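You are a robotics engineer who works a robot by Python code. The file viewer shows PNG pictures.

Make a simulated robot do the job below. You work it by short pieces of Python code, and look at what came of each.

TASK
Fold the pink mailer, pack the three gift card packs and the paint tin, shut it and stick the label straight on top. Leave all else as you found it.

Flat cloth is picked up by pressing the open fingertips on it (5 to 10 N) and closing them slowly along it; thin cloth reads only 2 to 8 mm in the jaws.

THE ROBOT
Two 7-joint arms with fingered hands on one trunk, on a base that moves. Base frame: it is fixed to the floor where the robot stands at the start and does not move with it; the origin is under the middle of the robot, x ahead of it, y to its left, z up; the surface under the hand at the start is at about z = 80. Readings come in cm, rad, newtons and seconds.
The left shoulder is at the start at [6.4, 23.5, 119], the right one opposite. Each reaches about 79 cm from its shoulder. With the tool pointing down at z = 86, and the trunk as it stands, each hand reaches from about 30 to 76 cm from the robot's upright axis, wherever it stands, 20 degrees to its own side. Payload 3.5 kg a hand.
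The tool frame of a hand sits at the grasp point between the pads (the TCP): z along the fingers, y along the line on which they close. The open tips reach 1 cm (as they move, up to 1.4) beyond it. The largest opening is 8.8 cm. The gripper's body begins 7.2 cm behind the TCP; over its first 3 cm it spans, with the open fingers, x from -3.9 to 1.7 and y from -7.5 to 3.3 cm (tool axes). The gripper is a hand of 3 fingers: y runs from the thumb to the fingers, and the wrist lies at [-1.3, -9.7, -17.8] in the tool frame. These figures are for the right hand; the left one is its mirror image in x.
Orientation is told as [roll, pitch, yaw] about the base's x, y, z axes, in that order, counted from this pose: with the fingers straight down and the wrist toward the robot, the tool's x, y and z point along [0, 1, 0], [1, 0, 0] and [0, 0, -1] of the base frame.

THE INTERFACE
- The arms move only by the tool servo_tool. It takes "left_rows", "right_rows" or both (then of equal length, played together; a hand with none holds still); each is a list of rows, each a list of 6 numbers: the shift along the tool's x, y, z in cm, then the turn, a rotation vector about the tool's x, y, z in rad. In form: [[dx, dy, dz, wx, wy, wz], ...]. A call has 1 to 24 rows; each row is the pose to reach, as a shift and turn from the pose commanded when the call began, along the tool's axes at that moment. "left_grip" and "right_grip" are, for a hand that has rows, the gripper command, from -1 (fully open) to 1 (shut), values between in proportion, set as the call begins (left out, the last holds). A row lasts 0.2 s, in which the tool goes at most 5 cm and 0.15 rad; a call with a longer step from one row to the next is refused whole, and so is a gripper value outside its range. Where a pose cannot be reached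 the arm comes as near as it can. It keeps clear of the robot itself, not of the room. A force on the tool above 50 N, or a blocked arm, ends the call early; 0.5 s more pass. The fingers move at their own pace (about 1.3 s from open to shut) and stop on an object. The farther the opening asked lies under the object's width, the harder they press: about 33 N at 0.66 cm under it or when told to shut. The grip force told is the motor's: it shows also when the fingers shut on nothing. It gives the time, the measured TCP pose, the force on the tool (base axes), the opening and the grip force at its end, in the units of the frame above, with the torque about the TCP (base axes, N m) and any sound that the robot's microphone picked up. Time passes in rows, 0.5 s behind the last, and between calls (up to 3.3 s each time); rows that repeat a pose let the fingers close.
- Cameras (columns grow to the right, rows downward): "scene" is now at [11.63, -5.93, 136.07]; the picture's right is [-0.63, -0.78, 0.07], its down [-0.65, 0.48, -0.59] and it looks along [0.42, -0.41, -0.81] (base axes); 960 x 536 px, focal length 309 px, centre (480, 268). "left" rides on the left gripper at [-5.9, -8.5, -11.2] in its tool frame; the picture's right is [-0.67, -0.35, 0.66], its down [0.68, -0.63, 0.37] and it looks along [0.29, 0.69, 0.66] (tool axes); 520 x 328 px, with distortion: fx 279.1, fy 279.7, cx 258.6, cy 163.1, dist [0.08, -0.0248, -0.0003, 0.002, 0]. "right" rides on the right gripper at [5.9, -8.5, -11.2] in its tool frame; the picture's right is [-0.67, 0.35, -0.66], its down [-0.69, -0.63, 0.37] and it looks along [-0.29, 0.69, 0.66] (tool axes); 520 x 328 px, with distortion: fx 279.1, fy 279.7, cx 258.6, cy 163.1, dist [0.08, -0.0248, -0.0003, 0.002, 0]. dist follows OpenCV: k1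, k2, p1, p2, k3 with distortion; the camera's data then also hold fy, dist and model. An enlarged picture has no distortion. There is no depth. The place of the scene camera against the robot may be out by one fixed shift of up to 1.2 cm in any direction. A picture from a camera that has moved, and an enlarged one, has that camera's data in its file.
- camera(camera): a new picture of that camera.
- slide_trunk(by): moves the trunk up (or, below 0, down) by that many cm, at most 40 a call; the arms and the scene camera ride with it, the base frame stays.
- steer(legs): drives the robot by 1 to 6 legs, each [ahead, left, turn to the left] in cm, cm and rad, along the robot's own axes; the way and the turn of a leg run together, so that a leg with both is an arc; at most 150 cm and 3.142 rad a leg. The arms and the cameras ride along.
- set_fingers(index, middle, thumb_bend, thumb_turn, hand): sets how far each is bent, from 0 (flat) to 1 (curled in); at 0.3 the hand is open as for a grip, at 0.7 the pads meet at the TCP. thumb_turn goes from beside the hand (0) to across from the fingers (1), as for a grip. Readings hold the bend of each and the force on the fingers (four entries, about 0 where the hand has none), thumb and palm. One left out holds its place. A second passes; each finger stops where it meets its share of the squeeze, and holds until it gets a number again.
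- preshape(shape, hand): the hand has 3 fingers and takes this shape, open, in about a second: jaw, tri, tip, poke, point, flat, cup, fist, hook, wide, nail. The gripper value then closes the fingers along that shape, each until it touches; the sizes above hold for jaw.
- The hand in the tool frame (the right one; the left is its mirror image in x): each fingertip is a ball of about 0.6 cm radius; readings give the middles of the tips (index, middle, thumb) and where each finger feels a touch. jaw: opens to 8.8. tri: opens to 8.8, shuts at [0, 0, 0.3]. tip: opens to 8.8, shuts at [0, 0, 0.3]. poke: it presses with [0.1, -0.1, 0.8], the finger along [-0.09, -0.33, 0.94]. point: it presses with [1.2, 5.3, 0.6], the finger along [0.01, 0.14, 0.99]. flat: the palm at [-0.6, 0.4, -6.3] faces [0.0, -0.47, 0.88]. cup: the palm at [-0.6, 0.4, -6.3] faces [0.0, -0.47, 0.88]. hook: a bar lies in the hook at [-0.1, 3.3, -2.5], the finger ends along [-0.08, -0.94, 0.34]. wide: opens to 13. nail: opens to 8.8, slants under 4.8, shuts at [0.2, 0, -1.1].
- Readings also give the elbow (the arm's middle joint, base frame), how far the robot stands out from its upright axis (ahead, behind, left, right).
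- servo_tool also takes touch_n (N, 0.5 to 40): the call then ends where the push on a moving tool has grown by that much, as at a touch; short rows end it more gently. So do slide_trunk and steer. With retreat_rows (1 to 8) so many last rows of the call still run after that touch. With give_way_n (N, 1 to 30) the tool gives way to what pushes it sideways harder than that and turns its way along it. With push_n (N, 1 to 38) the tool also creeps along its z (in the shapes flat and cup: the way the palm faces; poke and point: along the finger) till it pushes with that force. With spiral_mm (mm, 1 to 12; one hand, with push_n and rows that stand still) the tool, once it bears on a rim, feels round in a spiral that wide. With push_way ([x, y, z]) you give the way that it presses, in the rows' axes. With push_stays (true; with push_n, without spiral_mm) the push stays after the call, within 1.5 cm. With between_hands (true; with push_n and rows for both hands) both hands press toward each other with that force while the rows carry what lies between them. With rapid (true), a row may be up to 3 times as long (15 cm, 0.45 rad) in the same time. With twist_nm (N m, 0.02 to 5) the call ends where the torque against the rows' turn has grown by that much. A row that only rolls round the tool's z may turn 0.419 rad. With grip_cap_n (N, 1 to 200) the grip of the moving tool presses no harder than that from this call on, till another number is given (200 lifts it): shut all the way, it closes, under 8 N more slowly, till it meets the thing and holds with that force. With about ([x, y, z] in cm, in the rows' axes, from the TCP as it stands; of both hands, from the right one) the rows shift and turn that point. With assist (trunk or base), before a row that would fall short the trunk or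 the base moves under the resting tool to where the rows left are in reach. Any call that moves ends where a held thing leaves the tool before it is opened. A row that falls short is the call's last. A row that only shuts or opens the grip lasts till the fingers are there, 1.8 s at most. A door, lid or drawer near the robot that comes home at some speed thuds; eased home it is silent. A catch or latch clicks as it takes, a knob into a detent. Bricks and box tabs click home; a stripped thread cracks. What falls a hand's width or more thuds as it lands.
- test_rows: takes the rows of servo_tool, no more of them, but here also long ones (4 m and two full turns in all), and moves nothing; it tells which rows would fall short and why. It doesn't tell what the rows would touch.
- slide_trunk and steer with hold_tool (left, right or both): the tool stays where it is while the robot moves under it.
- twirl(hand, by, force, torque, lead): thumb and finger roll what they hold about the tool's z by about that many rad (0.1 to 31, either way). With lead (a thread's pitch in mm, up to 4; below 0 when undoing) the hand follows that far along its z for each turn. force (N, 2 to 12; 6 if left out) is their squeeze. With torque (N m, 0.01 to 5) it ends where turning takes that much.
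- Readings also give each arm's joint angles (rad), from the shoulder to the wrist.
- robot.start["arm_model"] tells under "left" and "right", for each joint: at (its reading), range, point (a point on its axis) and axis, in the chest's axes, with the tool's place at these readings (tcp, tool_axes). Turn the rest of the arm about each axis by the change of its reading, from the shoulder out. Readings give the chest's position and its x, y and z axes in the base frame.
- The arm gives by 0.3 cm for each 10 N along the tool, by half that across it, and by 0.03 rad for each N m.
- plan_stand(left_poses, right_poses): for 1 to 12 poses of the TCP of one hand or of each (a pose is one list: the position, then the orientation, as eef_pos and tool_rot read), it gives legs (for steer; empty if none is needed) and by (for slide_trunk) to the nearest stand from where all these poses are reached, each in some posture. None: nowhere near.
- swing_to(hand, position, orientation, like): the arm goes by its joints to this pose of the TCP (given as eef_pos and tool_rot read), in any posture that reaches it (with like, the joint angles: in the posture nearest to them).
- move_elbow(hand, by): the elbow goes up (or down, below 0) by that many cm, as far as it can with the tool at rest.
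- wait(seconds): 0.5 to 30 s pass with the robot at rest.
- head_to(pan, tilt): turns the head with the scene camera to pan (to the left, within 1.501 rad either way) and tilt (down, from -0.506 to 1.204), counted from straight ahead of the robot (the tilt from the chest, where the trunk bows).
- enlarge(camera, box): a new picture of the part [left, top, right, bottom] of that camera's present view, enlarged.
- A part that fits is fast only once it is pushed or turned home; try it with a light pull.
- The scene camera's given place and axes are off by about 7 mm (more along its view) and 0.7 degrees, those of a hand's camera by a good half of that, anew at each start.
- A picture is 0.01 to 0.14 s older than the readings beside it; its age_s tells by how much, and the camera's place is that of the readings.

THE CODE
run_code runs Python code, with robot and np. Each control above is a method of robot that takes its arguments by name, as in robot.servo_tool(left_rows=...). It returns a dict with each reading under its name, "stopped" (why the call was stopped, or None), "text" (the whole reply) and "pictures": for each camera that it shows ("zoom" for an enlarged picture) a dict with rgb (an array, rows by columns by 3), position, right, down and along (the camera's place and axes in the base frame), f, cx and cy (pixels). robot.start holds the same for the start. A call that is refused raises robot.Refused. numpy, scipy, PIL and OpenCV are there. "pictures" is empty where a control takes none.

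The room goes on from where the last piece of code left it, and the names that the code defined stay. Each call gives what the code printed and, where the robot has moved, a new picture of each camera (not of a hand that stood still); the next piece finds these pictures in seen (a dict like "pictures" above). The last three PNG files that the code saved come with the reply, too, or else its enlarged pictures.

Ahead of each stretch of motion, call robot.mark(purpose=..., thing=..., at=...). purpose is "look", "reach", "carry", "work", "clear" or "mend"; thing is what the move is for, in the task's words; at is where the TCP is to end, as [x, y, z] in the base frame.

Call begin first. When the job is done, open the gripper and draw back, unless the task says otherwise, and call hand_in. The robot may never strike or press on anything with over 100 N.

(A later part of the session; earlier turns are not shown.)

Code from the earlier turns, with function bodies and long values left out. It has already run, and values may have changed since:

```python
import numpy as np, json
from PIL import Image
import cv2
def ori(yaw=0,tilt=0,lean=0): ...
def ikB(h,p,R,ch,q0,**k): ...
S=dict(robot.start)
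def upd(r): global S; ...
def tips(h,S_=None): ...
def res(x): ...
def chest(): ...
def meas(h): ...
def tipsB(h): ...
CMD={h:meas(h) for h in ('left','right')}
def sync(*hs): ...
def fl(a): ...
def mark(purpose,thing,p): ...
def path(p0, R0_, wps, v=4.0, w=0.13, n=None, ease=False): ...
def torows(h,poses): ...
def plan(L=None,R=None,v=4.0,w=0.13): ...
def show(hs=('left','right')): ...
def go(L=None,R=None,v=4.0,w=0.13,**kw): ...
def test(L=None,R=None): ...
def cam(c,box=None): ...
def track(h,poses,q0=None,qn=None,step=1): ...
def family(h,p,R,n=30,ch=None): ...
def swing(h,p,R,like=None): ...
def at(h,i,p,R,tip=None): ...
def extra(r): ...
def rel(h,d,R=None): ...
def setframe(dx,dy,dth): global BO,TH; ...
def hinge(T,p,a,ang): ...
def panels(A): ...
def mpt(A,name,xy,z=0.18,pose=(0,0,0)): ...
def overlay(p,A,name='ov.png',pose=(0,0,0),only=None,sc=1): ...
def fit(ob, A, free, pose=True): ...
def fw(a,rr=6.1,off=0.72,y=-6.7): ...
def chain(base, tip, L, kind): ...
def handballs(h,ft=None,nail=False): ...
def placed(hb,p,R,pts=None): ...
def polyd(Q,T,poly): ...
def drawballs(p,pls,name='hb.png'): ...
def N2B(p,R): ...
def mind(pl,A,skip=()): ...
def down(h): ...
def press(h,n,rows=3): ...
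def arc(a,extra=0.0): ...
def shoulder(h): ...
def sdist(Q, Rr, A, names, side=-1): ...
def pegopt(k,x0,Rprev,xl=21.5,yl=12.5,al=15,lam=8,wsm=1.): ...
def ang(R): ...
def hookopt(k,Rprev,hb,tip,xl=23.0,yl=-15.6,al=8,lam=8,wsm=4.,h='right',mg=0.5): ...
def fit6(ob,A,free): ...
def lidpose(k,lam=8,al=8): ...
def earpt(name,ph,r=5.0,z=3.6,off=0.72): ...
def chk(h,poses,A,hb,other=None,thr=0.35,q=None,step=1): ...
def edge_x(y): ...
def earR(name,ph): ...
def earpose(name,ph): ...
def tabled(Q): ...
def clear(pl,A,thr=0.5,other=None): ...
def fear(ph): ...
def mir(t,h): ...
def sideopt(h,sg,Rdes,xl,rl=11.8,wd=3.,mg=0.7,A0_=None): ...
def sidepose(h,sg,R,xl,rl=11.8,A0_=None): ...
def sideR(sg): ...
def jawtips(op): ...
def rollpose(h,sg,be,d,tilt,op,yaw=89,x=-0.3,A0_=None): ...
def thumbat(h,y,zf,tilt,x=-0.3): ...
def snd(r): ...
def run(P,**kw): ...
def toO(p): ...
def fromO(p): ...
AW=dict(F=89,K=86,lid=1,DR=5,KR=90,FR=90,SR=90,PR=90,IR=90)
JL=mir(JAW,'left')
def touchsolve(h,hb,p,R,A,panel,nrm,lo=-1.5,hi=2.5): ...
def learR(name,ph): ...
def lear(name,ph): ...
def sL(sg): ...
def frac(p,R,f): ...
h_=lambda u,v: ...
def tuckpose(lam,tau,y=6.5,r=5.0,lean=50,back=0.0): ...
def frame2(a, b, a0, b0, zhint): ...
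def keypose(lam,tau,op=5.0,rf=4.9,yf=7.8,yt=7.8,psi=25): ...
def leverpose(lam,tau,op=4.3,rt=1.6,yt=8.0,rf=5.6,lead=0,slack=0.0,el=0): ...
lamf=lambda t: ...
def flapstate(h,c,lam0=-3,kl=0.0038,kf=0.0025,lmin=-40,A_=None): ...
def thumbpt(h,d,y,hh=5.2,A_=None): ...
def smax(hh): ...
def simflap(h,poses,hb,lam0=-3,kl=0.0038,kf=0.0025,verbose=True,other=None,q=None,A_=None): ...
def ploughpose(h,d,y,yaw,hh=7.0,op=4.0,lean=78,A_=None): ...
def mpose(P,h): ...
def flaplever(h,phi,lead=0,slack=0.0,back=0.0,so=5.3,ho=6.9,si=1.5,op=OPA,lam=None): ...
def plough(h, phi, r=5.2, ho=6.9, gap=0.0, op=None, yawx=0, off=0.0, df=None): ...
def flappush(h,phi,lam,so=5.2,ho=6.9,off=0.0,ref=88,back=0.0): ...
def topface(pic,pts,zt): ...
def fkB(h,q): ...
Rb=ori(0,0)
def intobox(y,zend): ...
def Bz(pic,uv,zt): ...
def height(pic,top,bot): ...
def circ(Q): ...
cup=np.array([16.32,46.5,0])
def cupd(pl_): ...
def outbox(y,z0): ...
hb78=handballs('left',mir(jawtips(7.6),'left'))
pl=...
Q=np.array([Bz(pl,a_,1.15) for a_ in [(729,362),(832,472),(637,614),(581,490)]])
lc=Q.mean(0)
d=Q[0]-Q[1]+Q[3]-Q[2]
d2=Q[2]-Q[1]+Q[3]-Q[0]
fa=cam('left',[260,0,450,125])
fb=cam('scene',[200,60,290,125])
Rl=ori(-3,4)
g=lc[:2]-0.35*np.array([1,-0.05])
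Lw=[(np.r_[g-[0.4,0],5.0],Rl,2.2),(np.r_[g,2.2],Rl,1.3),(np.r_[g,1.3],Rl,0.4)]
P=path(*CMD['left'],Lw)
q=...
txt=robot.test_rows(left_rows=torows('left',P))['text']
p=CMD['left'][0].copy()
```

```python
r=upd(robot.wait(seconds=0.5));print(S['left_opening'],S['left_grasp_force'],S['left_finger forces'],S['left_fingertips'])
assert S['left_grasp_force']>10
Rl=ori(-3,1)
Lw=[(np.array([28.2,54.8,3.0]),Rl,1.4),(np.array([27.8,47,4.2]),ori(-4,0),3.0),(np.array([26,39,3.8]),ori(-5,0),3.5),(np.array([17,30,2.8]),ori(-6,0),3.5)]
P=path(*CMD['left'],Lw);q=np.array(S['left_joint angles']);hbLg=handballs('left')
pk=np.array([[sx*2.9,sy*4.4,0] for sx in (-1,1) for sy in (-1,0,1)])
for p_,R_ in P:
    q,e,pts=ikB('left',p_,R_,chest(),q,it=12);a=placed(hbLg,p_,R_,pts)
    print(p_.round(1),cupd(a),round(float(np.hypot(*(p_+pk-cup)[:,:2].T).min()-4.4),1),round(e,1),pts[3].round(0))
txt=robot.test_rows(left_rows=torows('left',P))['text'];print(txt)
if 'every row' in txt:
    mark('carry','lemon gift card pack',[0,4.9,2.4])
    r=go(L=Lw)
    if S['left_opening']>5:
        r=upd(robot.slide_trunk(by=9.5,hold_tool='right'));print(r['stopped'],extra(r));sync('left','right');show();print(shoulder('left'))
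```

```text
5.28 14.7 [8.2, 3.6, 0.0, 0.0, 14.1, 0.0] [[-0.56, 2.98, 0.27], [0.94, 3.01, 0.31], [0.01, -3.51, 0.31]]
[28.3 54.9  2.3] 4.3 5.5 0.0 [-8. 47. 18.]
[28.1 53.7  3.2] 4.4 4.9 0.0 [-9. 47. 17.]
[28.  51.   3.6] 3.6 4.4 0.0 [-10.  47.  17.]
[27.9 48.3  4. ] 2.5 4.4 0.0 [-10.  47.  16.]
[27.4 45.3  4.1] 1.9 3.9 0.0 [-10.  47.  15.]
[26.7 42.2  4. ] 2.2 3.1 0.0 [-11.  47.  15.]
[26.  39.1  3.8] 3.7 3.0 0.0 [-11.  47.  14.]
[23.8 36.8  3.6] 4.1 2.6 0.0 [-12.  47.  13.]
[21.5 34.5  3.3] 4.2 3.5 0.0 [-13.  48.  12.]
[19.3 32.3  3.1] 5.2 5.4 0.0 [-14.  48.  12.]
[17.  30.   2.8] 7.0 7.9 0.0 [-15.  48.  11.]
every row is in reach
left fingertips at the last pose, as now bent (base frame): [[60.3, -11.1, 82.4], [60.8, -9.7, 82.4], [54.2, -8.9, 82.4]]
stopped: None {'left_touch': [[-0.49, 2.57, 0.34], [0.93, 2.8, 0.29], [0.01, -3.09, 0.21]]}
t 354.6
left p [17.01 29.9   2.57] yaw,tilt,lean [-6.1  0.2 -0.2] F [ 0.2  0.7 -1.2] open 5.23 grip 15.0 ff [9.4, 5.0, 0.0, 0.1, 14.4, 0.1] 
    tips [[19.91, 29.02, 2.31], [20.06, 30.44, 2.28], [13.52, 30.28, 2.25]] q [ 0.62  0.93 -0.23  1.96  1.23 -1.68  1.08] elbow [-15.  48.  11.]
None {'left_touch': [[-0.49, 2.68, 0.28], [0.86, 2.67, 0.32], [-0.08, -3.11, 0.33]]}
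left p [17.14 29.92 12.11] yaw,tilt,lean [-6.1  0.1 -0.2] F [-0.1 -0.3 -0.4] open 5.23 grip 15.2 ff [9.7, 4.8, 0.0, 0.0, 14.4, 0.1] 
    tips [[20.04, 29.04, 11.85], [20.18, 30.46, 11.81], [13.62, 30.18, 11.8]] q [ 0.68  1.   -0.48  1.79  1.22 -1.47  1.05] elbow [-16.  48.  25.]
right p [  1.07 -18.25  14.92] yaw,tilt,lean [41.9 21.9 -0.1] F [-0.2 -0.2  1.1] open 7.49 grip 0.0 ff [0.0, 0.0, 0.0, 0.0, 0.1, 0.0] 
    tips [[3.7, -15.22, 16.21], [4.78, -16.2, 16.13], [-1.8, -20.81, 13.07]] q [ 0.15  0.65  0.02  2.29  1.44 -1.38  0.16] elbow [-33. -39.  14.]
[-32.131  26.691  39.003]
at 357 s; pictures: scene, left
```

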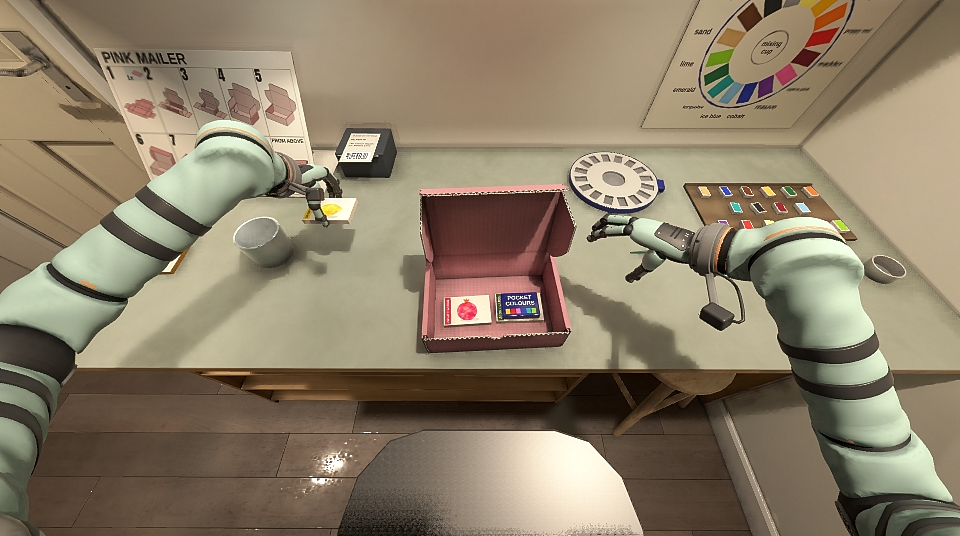

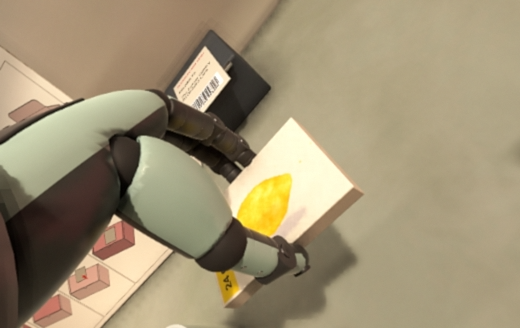

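```python
labL2=cam('left',[140,15,290,120]);Image.fromarray(cv2.resize(labL2['rgb'],None,fx=2,fy=2,interpolation=cv2.INTER_CUBIC)).save('a.png')
Lw=[(np.array([6,23.5,10.6]),ori(-6,0),4.0),(np.array([-2.6,18.5,10.0]),ori(-6,0),3.8),(np.array([-4.0,14,10.0]),ori(-4,0),3.5),(np.array([-3.7,8,10.0]),ori(-2,0),3.5),(np.array([-1.5,5.1,9.5]),Rb,2.5),(np.array([0.1,4.8,7.0]),Rb,2.0),(np.array([0.1,4.8,3.2]),Rb,1.8)]
P=path(*CMD['left'],Lw,w=0.1)
chk('left',P,AW,hbLg,thr=0.7,step=5)
txt=robot.test_rows(left_rows=torows('left',P))['text'];print(txt,len(P))
if 'every row' in txt:
    mark('carry','lemon gift card pack',[0.1,4.8,2.4])
    r=go(L=Lw,w=0.1,quiet=True);print(S['left_force'],S['left_opening'])
    r=go(L=[(np.array([0.1,4.8,1.9]),Rb)],v=0.3,touch_n=3)
```

```text
0 [13.7 27.9 11.6] [-6.  0. -0.] [ 0.64  1.   -0.5   1.93  1.18 -1.53  1.18] 0.0 []
5 [-2.7 18.  10. ] [-6. -0.  0.] [ 0.5   0.85 -0.71  2.49  1.08 -2.1   1.85] 0.0 []
10 [-0.9  5.   8.5] [-0. -0.  0.] [ 0.73  0.39 -0.95  2.16  1.1  -2.47  2.23] 0.0 []
every row is in reach
left fingertips at the last pose, as now bent (base frame): [[39.4, -32.7, 82.9], [39.6, -31.3, 82.9], [33.0, -31.2, 82.9]] 14
stopped: None {'left_touch': [[-0.43, 2.69, 0.33], [0.91, 2.72, 0.31], [0.02, -3.18, 0.25]]}
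[0.1, 0.8, 0.1] 5.23
stopped: stopped in row 5 (left hand): the force on the tool changed by as much as was asked; the commanded pose now lies on the row's line, as far along as the tool got {'left_touch': [[-0.51, 2.67, 0.29], [1.03, 2.68, 0.33], [-0.12, -3.11, 0.25]]}
t 361.6
left p [0.01 4.91 2.33] yaw,tilt,lean [-0.1  0.2  0.3] F [-0.3 -0.2 -0.7] open 5.2 grip 14.6 ff [10.0, 4.7, 0.1, 0.0, 14.5, 0.0] 
    tips [[2.99, 4.34, 2.07], [3.06, 5.87, 2.09], [-3.56, 4.84, 2.07]] q [ 0.73  0.45 -1.1   2.04  0.85 -2.13  2.12] elbow [-14.  34.  16.]
at 362 s; pictures: scene, left, a.png
```

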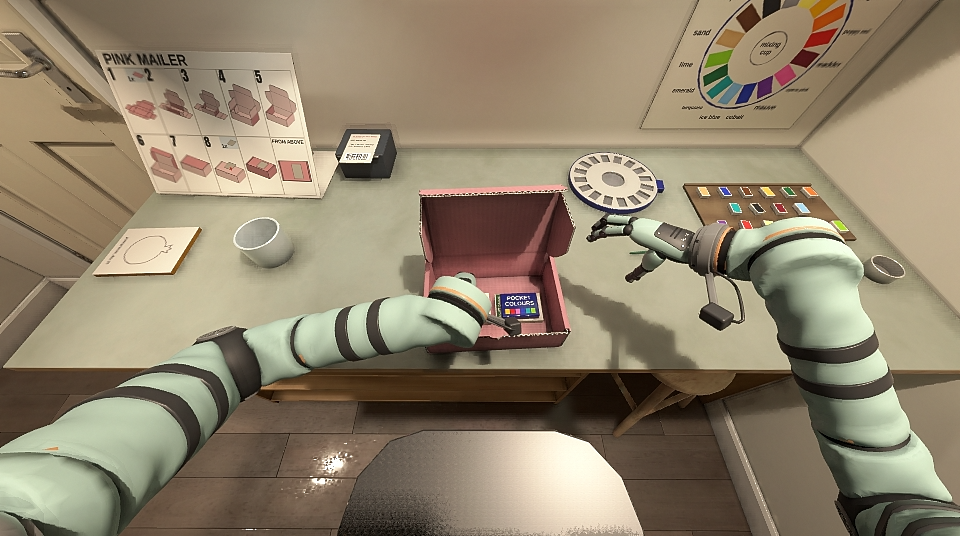

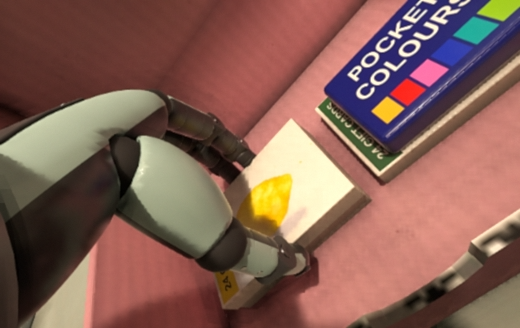

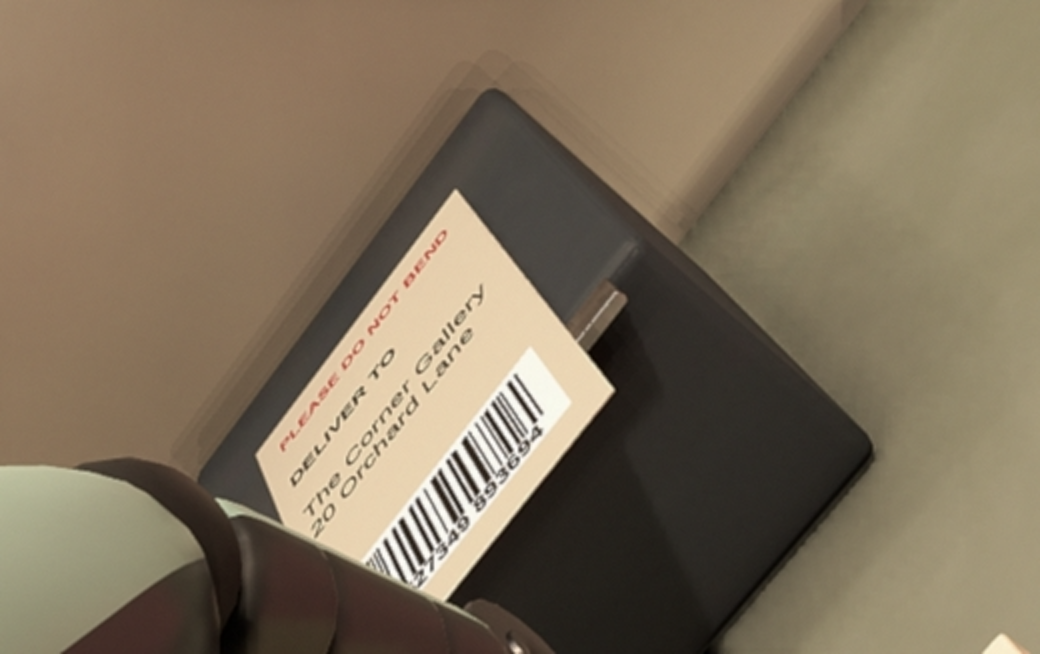

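```python
print({k:round(float(v),1) for k,v in AW.items()})
OPC=7.3;tC=jawtips(OPC);hbC=handballs('right',tC)
def closepose(lam,tau,r,tilt,y=1.0,yaw=8,off=0.0,A_=None):
    A={**(A_ or AW),'lid':lam,'tuck':tau,'DR':88,'DL':89};th=(panels(A)['tuck'][0]@np.array([30.1+r,y,-0.62-off,1]))[:3];R=ori(yaw,tilt)
    return (th-R@tC[2],R),A
CL=[(-3,59,5.5,5),(4,59.5,5.45,6),(12,60,5.4,8),(20,61,5.35,10),(28,62,5.3,13),(36,63,5.25,16),(44,65,5.2,19),(50,67,5.15,22),(53,78,5.05,25),(56,90,4.95,28),(60,102,4.85,30),(65,102,4.8,29),(70,101,4.8,27)]
CP=[closepose(*c_) for c_ in CL]
pN,RN=at('right',0,[3.8,-12.5,16.3],ori(42,22),tC[0])
nud,info=touchsolve('right',hbC,pN,RN,{**AW,'DR':90},'DR',np.array([0,-1.,0]));print(nud[0],info)
upR=[nud+(0.8,),(nud[0]+[0,-1.6,1.5],RN,1.5),(np.array([4.0,-15.5,24.5]),ori(30,14),3.0),(np.array([7.5,-9,29.5]),ori(16,8),3.2),closepose(-3,59,5.5,5,off=1.3)[0]+(3.0,)]
P=path(*CMD['right'],upR,w=0.11)
q=chk('right',P,{**AW,'DR':86},hbC,thr=0.4,step=3)
q=chk('right',[k[0] for k in CP],[k[1] for k in CP],hbC,thr=0.4,q=q)
test(R=[u[:2] for u in upR]+[k[0] for k in CP])
for k in CP[7:]: print(mpt(k[1],'tuck',(36.9,0),z=0).round(2),mpt(k[1],'F',(-15.05,0)).round(2),(k[0][0]+k[0][1]@tC[2]).round(2))
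```

```text
{'F': 87.3, 'K': 87.0, 'lid': -2.8, 'DR': 80.6, 'KR': 90.0, 'FR': 90.0, 'SR': 90.0, 'PR': 90.0, 'IR': 90.0, 'FL': 90.0, 'KL': 90.0, 'DL': 91.3, 'SL': 90.0, 'PL': 90.0, 'IL': 90.0, 'tuck': 58.6}
[  1.159 -14.474  14.928] ('i2', 16.3)
0 [  1.1 -17.5  14.9] [42. 22. -0.] [ 0.16  0.63 -0.    2.28  1.41 -1.37  0.16] 0.0 []
3 [  1.1 -15.1  14.9] [42. 22. -0.] [ 0.19  0.59 -0.06  2.3   1.34 -1.4   0.22] 0.0 [('DR', 'i1', 0.2), ('DR', 'i2', 0.2)]
4 [  1.2 -14.6  15.1] [42. 22.  0.] [ 0.2   0.58 -0.07  2.31  1.32 -1.41  0.24] 0.0 [('DR', 'i0', 0.3), ('DR', 'i1', -0.3), ('DR', 'i2', -0.3)]
6 [  1.8 -15.9  18.2] [39. 20.  0.] [ 0.28  0.66 -0.04  2.33  1.39 -1.5   0.41] 0.0 []
9 [  4.9 -13.9  25.7] [27. 13.  0.] [ 0.73  0.8  -0.24  2.31  1.47 -1.87  1.11] 0.0 []
12 [ 8.2 -6.7 29.1] [14.  7.  0.] [ 1.16  0.69 -0.58  2.11  1.55 -2.16  1.65] 0.0 []
15 [10.7  1.6 27.9] [8. 5. 0.] [ 1.32  0.46 -0.76  1.85  1.46 -2.22  1.85] 0.0 []
0 [ 9.9  1.6 26.8] [8. 5. 0.] [ 1.3   0.46 -0.77  1.89  1.45 -2.23  1.87] 0.0 [('tuck', 't2', 0.0)]
1 [ 7.7  1.6 26.4] [8. 6. 0.] [ 1.29  0.48 -0.81  1.99  1.48 -2.29  1.98] 0.0 [('tuck', 't2', 0.0)]
2 [ 5.2  1.6 25.7] [8. 8. 0.] [ 1.27  0.5  -0.85  2.11  1.49 -2.35  2.11] 0.0 [('tuck', 't2', 0.0)]
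3 [ 2.8  1.6 24.6] [ 8. 10.  0.] [ 1.25  0.51 -0.91  2.21  1.48 -2.41  2.23] 0.0 [('tuck', 't2', 0.0)]
4 [ 0.6  1.6 23.2] [ 8. 13.  0.] [ 1.23  0.51 -0.99  2.3   1.44 -2.48  2.35] 0.0 [('tuck', 't2', 0.0)]
5 [-1.3  1.6 21.6] [ 8. 16.  0.] [ 1.2   0.51 -1.09  2.38  1.37 -2.54  2.46] 0.0 [('tuck', 't2', 0.0)]
6 [-3.   1.6 19.6] [ 8. 19.  0.] [ 1.18  0.5  -1.2   2.43  1.28 -2.58  2.56] 0.0 [('tuck', 't2', 0.0)]
7 [-4.   1.5 18. ] [ 8. 22.  0.] [ 1.15  0.49 -1.3   2.45  1.16 -2.61  2.61] 0.0 [('tuck', 't2', 0.0)]
8 [-4.   1.5 16.6] [ 8. 25.  0.] [ 1.14  0.5  -1.4   2.44  1.01 -2.56  2.61] 0.0 [('tuck', 't2', 0.0)]
9 [-3.8  1.5 15.2] [ 8. 28.  0.] [ 1.15  0.5  -1.5   2.41  0.87 -2.5   2.63] 0.0 [('tuck', 't2', 0.0)]
10 [-3.3  1.5 13.7] [ 8. 30.  0.] [ 1.17  0.51 -1.58  2.37  0.77 -2.44  2.64] 0.0 [('tuck', 't2', 0.0)]
11 [-3.5  1.5 12.3] [ 8. 29.  0.] [ 1.17  0.5  -1.61  2.35  0.75 -2.41  2.65] 0.0 [('tuck', 't2', 0.0)]
12 [-3.7  1.5 10.9] [ 8. 27. -0.] [ 1.17  0.5  -1.64  2.32  0.74 -2.36  2.65] 0.0 [('tuck', 't2', 0.0)]
right hand would fall short: row 13, 14, 15, 16, 17, 18 (row 13: the arm would meet the other arm; short by 2.0 cm and 0.052 rad; the last pose is in reach with the trunk moved by 5.0 cm; with assist the robot looks for a place from which the rows are in reach)
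right fingertips at the last pose, as now bent (base frame): [[36.3, -33.9, 92.9], [36.4, -35.3, 92.8], [28.7, -34.2, 89.0]]
[-9.14  0.   15.05] [-7.97  0.    7.45] [-7.88  1.   16.28]
[-8.82  0.   13.02] [-7.97  0.    7.45] [-7.83  1.   14.59]
[-8.06  0.   11.15] [-7.97  0.    7.45] [-7.45  1.   13.  ]
[-7.02  0.    9.35] [-7.97  0.    7.45] [-6.9   1.   11.39]
[-7.13  0.    8.02] [-7.97  0.    7.45] [-7.17  1.   10.12]
[-7.23  0.    6.72] [-7.97  0.    7.45] [-7.42  1.    8.81]
at 362 s; pictures: scene
```

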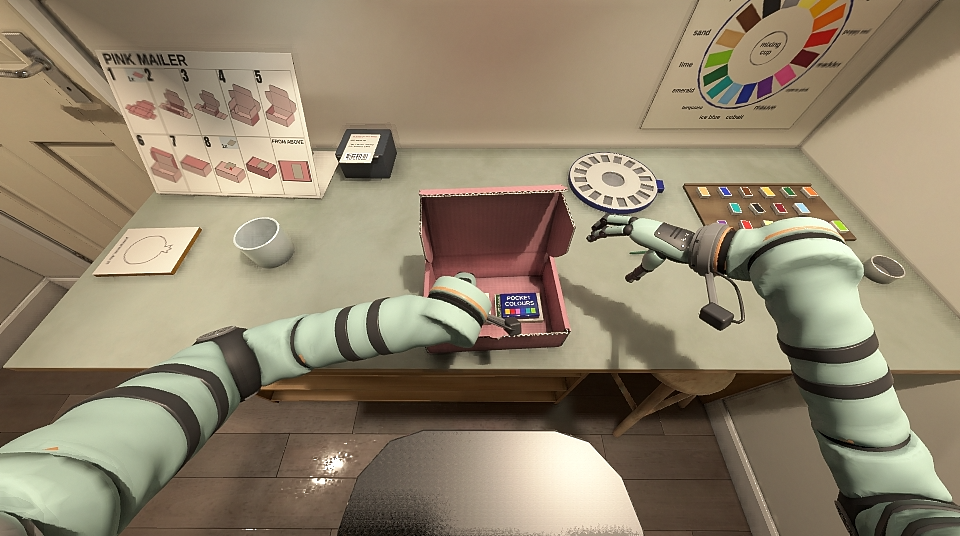

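```python
def ftilt(lam,tau,r,y,yaw,gap=0.0,A_=None):
    for t in np.arange(50,-20,-0.5):
        (p,R),A=closepose(lam,tau,r,t,y,yaw,A_=A_);N,Q,Rr=placed(hbC,p,R);m=np.array([x[0] in 'imp' for x in N])
        if (polyd(Q[m],*panels(A)['lid'])-Rr[m]).min()<gap: return t
print([ftilt(*c_,0.5,14) for c_ in [(50,67,5.15),(53,78,5.05),(56,90,4.95),(60,102,4.85),(65,102,4.8),(70,101,4.8)]])
q0=np.array([1.0,0.6,-0.5,2.0,1.4,-2.1,1.5])
for y,yaw,dt in [(1,8,0),(1,18,-6),(2,20,-4),(0.5,14,-8),(3,25,-6)]:
    q=q0.copy();M=[]
    for l,t,r_,ti in CL:
        k=closepose(l,t,r_,ti+dt*min(1,max(0,l/40)),y,yaw)[0];q,e,pts=ikB('right',*k,chest(),q,it=15);M.append(np.r_[q,e])
    M=np.abs(M);print(y,yaw,dt,M.max(0).round(2))
hbO=handballs('left',JL)
def backpose(x,y=4.0,z=3.8,yaw=-87,lean=-14): return (np.array([x,y,z]),ori(yaw,0,lean))
bs,info=touchsolve('left',hbO,*backpose(9.0),AW,'K',np.array([1.,0,0]));print(bs[0],info,tipsB('left'),(bs[0]+JL@bs[1].T).round(2))
for lam in [20,30,40,50,60]: print(lam,clear(placed(hbO,*bs),{**AW,'lid':lam},0.8))
```

```text
[np.float64(-3.5), np.float64(2.5), np.float64(6.5), np.float64(10.0), np.float64(14.0), np.float64(19.0)]
1 8 0 [1.25 0.51 1.64 2.45 1.49 2.61 2.65 0.  ]
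1 18 -6 [1.21 0.55 1.3  2.44 1.44 2.39 2.01 0.  ]
2 20 -4 [1.22 0.54 1.32 2.43 1.41 2.34 1.94 0.  ]
0.5 14 -8 [1.22 0.55 1.32 2.43 1.5  2.47 2.16 0.  ]
3 25 -6 [1.22 0.51 1.24 2.4  1.4  2.26 1.81 0.  ]
[8.85 4.   3.8 ] ('t2', 3.7) [[ 2.993  4.343  2.066]
 [ 3.056  5.873  2.095]
 [-3.556  4.845  2.069]] [[ 8.6  -0.92  3.77]
 [ 9.89 -0.95  3.3 ]
 [ 8.56  9.01  3.68]]
20 [('K', 'i0', 0.3), ('K', 'i1', 0.1), ('K', 'i2', 0.0), ('K', 't0', 0.6), ('K', 't1', 0.2), ('K', 't2', -0.0), ('lid', 'cam', 0.2), ('lid', 'i0', 0.3), ('lid', 'i1', 0.3), ('lid', 't0', 0.6), ('lid', 't1', 0.3), ('DL', 'cam', 0.2)]
30 [('K', 'i0', 0.3), ('K', 'i1', 0.1), ('K', 'i2', 0.0), ('K', 't0', 0.6), ('K', 't1', 0.2), ('K', 't2', -0.0), ('lid', 'i0', 0.3), ('lid', 'i1', 0.3), ('lid', 't0', 0.6), ('lid', 't1', 0.3)]
40 [('K', 'i0', 0.3), ('K', 'i1', 0.1), ('K', 'i2', 0.0), ('K', 't0', 0.6), ('K', 't1', 0.2), ('K', 't2', -0.0), ('lid', 'i0', 0.3), ('lid', 'i1', 0.3), ('lid', 't0', 0.6), ('lid', 't1', 0.3)]
50 [('K', 'i0', 0.3), ('K', 'i1', 0.1), ('K', 'i2', 0.0), ('K', 't0', 0.6), ('K', 't1', 0.2), ('K', 't2', -0.0), ('lid', 'i0', 0.3), ('lid', 'i1', 0.3), ('lid', 't0', 0.6), ('lid', 't1', 0.3)]
60 [('K', 'i0', 0.3), ('K', 'i1', 0.1), ('K', 'i2', 0.0), ('K', 't0', 0.6), ('K', 't1', 0.2), ('K', 't2', -0.0), ('lid', 'i0', 0.3), ('lid', 'i1', 0.3), ('lid', 't0', 0.6), ('lid', 't1', 0.3)]
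at 362 s; pictures: none, as the robot has not moved
```

```python
YC,WC=1.5,20
CL=[(-3,59,5.7,5),(4,59.5,5.65,5),(12,60,5.6,6),(20,61,5.5,7),(28,62,5.45,8),(36,63,5.35,9),(44,65,5.3,10),(50,67,5.2,11),(53,78,5.1,12),(56,90,4.95,13),(60,102,4.85,14),(65,102,4.8,15.5),(70,101,4.8,19.5)]
CP=[closepose(*c_,YC,WC) for c_ in CL]
upR=[nud+(0.7,),(nud[0]+[0,-1.6,1.5],RN,1.5),(np.array([4.0,-15.5,24.5]),ori(32,14),3.0),(np.array([7.5,-8,29.5]),ori(24,8),3.2),closepose(-3,59,5.7,5,YC,WC,off=1.3)[0]+(3.0,)]
stg=(np.array([11.5,20.5,6.0]),ori(-74,0,-10))
Lw=[rel('left',[0,0,0.03])+(0.015,),(np.array([0.0,4.9,5.3]),Rb,1.6),(np.array([-1.6,5.1,9.0]),Rb,2.5),(np.array([-4.6,8,10.2]),ori(-3,0),2.8),(np.array([-4.4,14,10.0]),ori(-10,0),3.3),(np.array([2.5,21.5,8.5]),ori(-38,0,-3),3.5),stg+(3.0,)]
PP2=plan(Lw,upR,w=0.11);hb76=handballs('left',mir(jawtips(7.6),'left'))
q=chk('left',PP2['left'][3:],AW,hb76,thr=0.5,step=4)
qr=chk('right',PP2['right'],{**AW,'DR':86},hbC,thr=0.2,step=6)
for a,b in zip(PP2['left'],PP2['right']):
    c_=[x for x in clear(placed(hb76,*a),AW,-9,placed(hbC,*b))]
    if c_: print(c_)
Lb=[(np.array([11.0,10,4.8]),ori(-84,0,-14)),(np.array([10.2,4.5,4.0]),bs[1]),bs]
q=chk('left',path(*stg,Lb,v=3),{**AW,'lid':35},hb76,thr=0.0,q=q,step=3)
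txt=robot.test_rows(left_rows=torows('left',PP2['left']),right_rows=torows('right',PP2['right']))['text'];print(txt,len(PP2['left']))
```

```text
0 [0.  4.9 5.3] [ 0. -0.  0.] [ 0.74  0.43 -1.04  2.08  0.95 -2.25  2.14] 0.0 []
4 [-4.5 10.1 10.1] [-5. -0.  0.] [ 0.64  0.56 -0.91  2.42  1.17 -2.48  2.18] 0.0 []
8 [-0.3 18.4  9.1] [-27.  -0.  -2.] [ 0.53  1.05 -0.71  2.37  1.06 -1.47  1.26] 0.0 []
12 [ 5.6 21.2  7.6] [-50.  -1.  -5.] [ 0.65  1.13 -0.74  1.97  1.54 -1.05  0.31] 0.0 []
16 [11.5 20.5  6. ] [-74.  -0. -10.] [ 0.87  0.9  -0.79  1.42  2.1  -1.34 -0.39] 0.0 []
0 [  1.1 -17.7  14.9] [42. 22. -0.] [ 0.15  0.63  0.01  2.28  1.42 -1.37  0.15] 0.0 []
5 [  1.2 -14.8  14.9] [42. 22. -0.] [ 0.19  0.58 -0.07  2.31  1.33 -1.4   0.23] 0.0 [('DR', 'i1', -0.1), ('DR', 'i2', -0.1)]
6 [  1.2 -14.9  15.3] [42. 22.  0.] [ 0.2   0.59 -0.07  2.31  1.34 -1.41  0.24] 0.0 [('DR', 'i1', 0.0), ('DR', 'i2', 0.0)]
12 [  5.2 -12.9  26.2] [29. 12.  0.] [ 0.78  0.8  -0.27  2.27  1.51 -1.86  1.08] 0.0 []
18 [ 9.7  0.6 28.3] [21.  6.  0.] [ 1.25  0.51 -0.67  1.93  1.46 -2.08  1.54] 0.0 []
0 [11.4 17.6  5.7] [-77.  -0. -11.] [ 0.91  0.83 -0.82  1.39  2.1  -1.36 -0.38] 0.0 []
3 [10.8  8.8  4.6] [-85.   0. -14.] [ 1.02  0.61 -0.9   1.22  2.11 -1.42 -0.39] 0.0 []
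5 [8.9 4.  3.8] [-87.  -0. -14.] [ 1.04  0.52 -0.95  1.23  2.04 -1.38 -0.34] 0.0 [('K', 'i2', -0.0), ('K', 't2', -0.0)]
every row is in reach
left fingertips at the last pose, as now bent (base frame): [[50.3, -21.3, 85.8], [51.7, -21.1, 85.6], [49.9, -14.8, 85.8]]
right fingertips at the last pose, as now bent (base frame): [[50.5, -34.0, 108.4], [50.8, -35.3, 108.3], [42.2, -36.0, 107.6]] 20
at 362 s; pictures: scene
```

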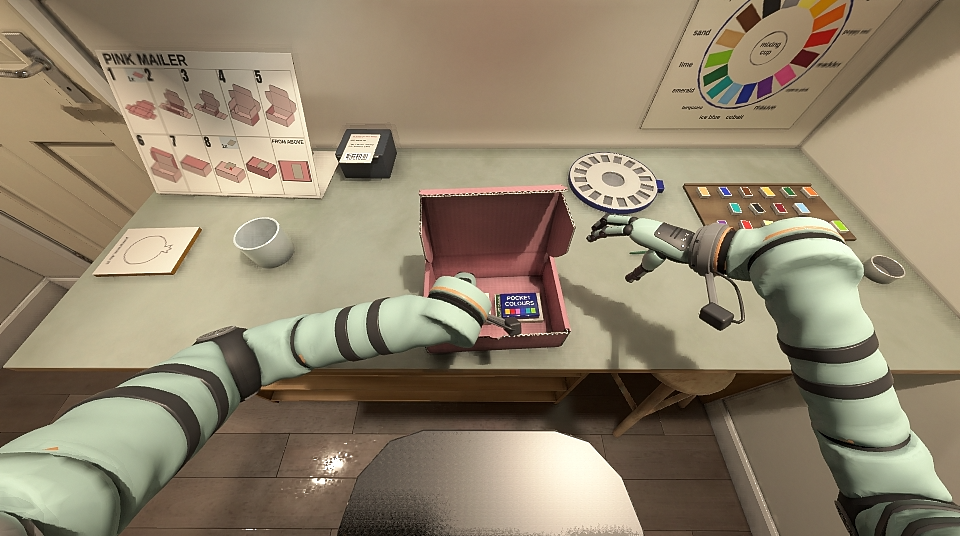

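```python
upR=[nud+(0.9,),(nud[0]+[0,0.05,0],RN,0.04)]+upR[1:]
PP2=plan(Lw,upR,w=0.11)
mark('reach','pink mailer lid',upR[-1][0])
r=run(PP2,left_grip=round(1-7.6/4.4,3));print(snd(r))
z=cam('scene',[359,143,639,373]);overlay(z,{**AW,'DR':87},'b.png',only=['base','F','K','lid','tuck','DL','DR','SL','SR'],sc=2)
```

```text
t 366.6
left p [11.56 20.44  5.99] yaw,tilt,lean [-74.   -0.3 -10.1] F [ 0.8 -0.5 -0.1] open 7.66 grip 0.1 ff [0.0, 0.0, 0.0, 0.0, 0.0, 0.0] 
    tips [[12.25, 16.06, 5.71], [13.59, 16.41, 5.35], [10.26, 24.74, 5.72]] q [ 0.84  0.89 -0.74  1.44  2.07 -1.38 -0.35] elbow [-12.  45.  26.]
right p [10.27  3.1  28.17] yaw,tilt,lean [20.   4.9  0.1] F [ 0.6 -0.4 -0.3] open 7.48 grip 0.0 ff [0.1, 0.0, 0.1, 0.0, 0.0, 0.1] 
    tips [[14.04, 5.0, 28.24], [14.65, 3.68, 28.11], [6.31, 1.67, 27.53]] q [ 1.31  0.45 -0.71  1.86  1.45 -2.09  1.59] elbow [ -6. -26.  31.]
[]
at 367 s; pictures: scene, right, left, b.png
```

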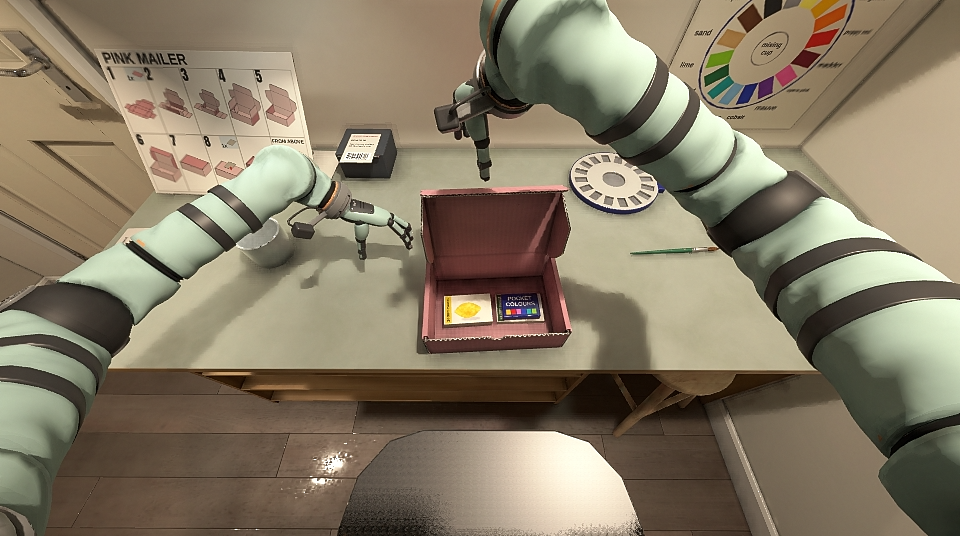

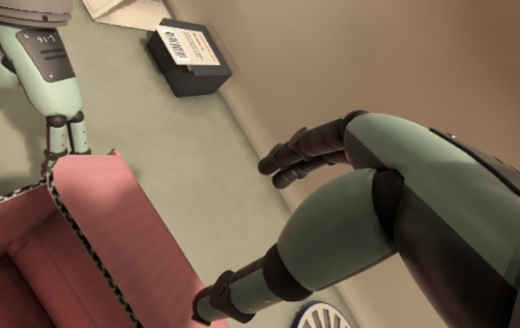

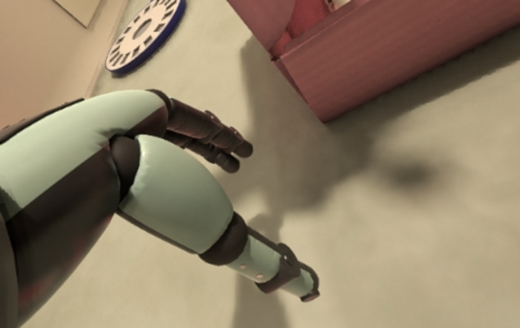

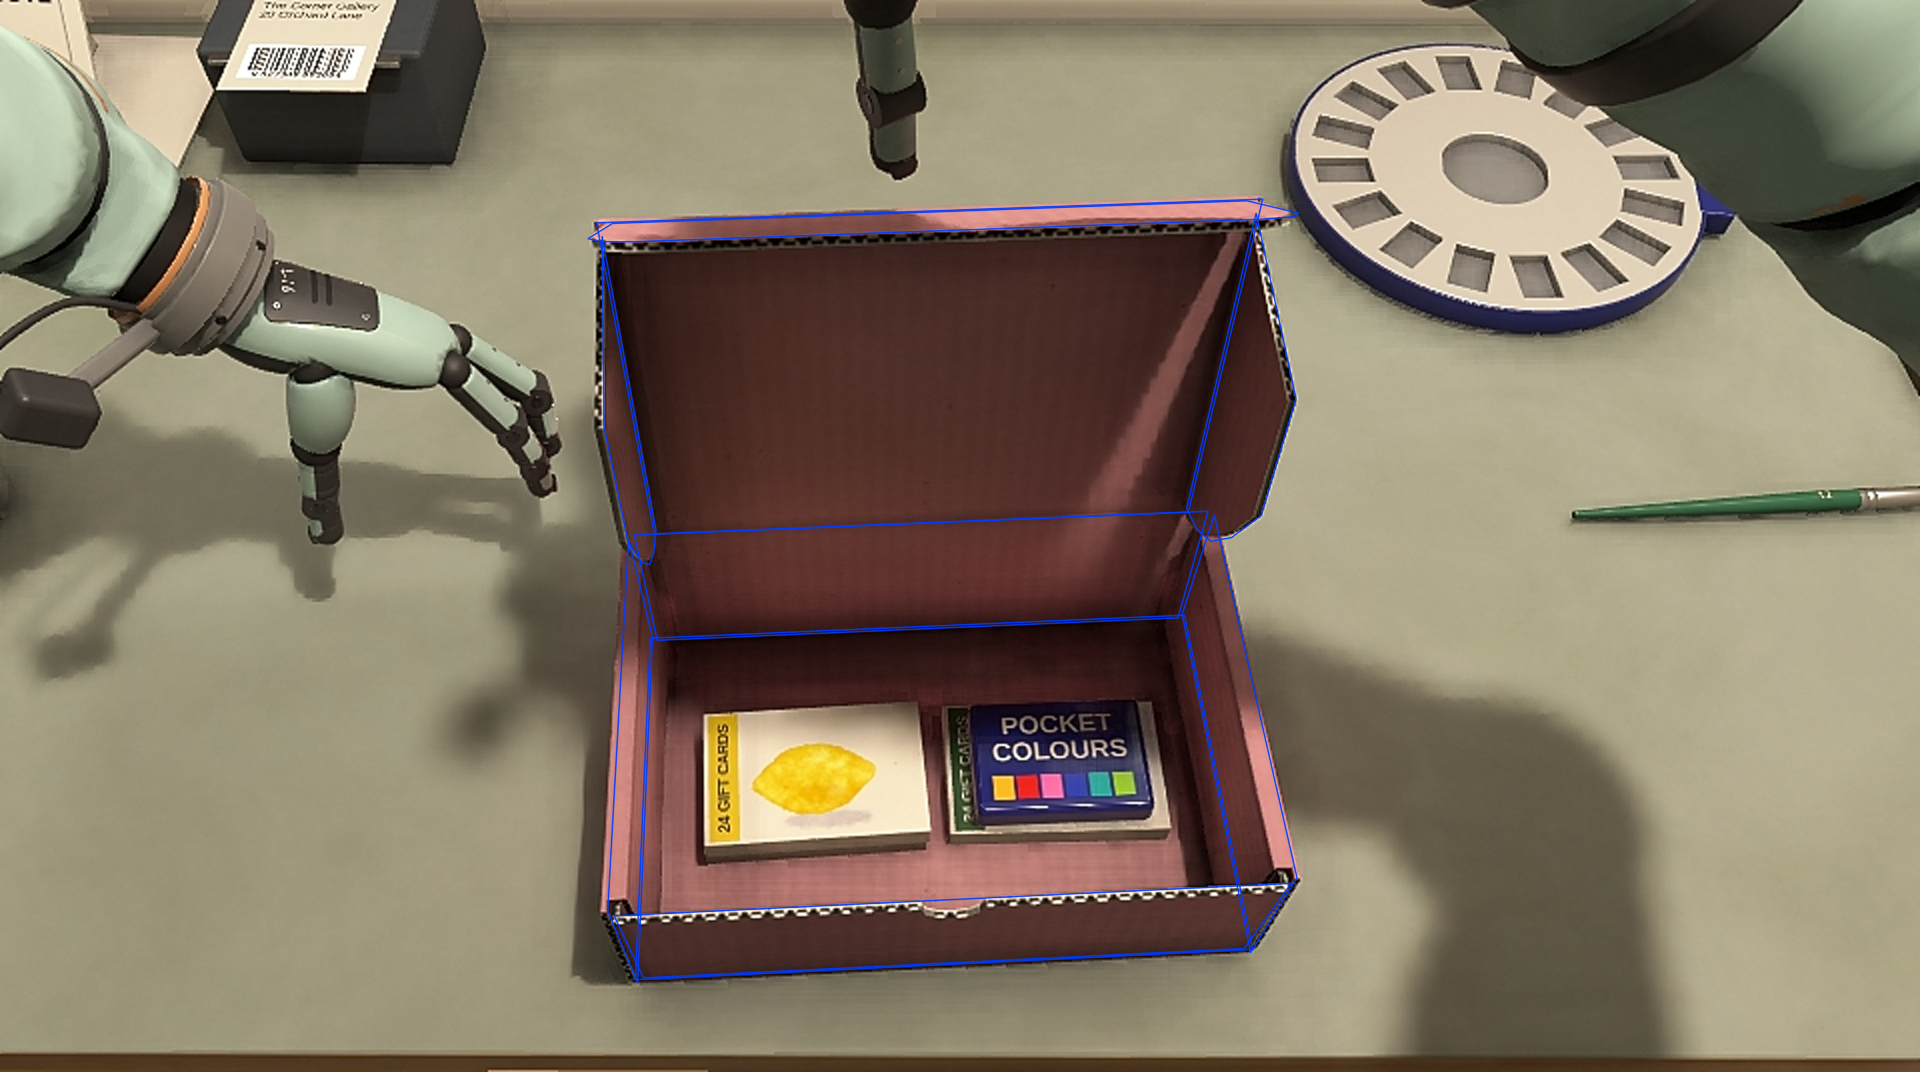

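```python
AW.update({'DR':87,'DL':90})
Rw=[CP[0][0]+(0.7,)]+[k[0]+(1.1,) for k in CP[1:8]]
Lb=[(np.array([11.6,16,5.5]),ori(-79,0,-12),0.7),(np.array([11.0,10,4.8]),ori(-84,0,-14),1.0),(np.array([10.2,4.5,4.0]),bs[1],1.0),(bs[0]+[0.15,0,0],bs[1],0.5)]
PP2=plan(Lb,Rw,w=0.1);n=len(PP2['left'])
for i,(a,b) in enumerate(zip(PP2['left'],PP2['right'])):
    j=np.argmin([np.linalg.norm(k[0][0]-b[0]) for k in CP]);c_=clear(placed(hb76,*a),CP[j][1],0.1,placed(hbC,*b))
    if c_: print(i,c_)
txt=robot.test_rows(left_rows=torows('left',PP2['left']),right_rows=torows('right',PP2['right']))['text'];print(txt,n)
if 'every row' in txt:
    mark('work','pink mailer lid',CP[7][0][0])
    r=run(PP2,touch_n=6);print(snd(r))
    z=cam('scene',[359,193,639,373]);overlay(z,CP[7][1],'b.png',only=['base','F','K','lid','tuck','DL','DR','SL','SR'],sc=2)
    pr=cam('right');overlay(pr,CP[7][1],'c.png',only=['F','lid','tuck','DL','SL'],sc=2)
    pl=cam('left');overlay(pl,CP[7][1],'a.png',only=['K','lid','tuck','DL','SL'],sc=2)
```

```text
every row is in reach
left fingertips at the last pose, as now bent (base frame): [[44.2, -38.4, 83.6], [45.5, -38.5, 83.2], [45.7, -29.6, 83.5]]
right fingertips at the last pose, as now bent (base frame): [[36.3, -31.6, 98.0], [36.7, -33.0, 97.9], [28.2, -33.7, 96.4]] 21
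stopped: stopped in row 18 (right hand): the force on the tool changed by as much as was asked; the commanded pose now lies on the row's line, as far along as the tool got {'right_touch': [None, [-1.26, 4.22, 0.98], None]}
t 373.6
left p [10.46  6.4   4.2 ] yaw,tilt,lean [-86.1   0.1 -14. ] F [-0.5  0.2  0.4] open 7.66 grip 0.0 ff [0.0, 0.1, 0.0, 0.0, 0.1, 0.0] 
    tips [[10.21, 1.97, 3.99], [11.56, 2.02, 3.53], [10.07, 10.87, 3.9]] q [ 1.02  0.54 -0.87  1.21  2.05 -1.46 -0.35] elbow [-7. 34. 24.]
right p [-1.81  2.86 21.39] yaw,tilt,lean [20.   9.9  0.1] F [-0.6 -0.2  4.6] open 7.44 grip 0.0 ff [0.1, 4.5, 0.0, 0.0, 0.0, 0.0] 
    tips [[1.93, 4.76, 21.82], [2.48, 3.4, 21.71], [-5.7, 1.46, 20.39]] q [ 1.14  0.5  -0.96  2.35  1.34 -2.29  2.05] elbow [ -8. -29.  26.]
[]
at 374 s; pictures: scene, right, left, b.png, c.png, a.png
```

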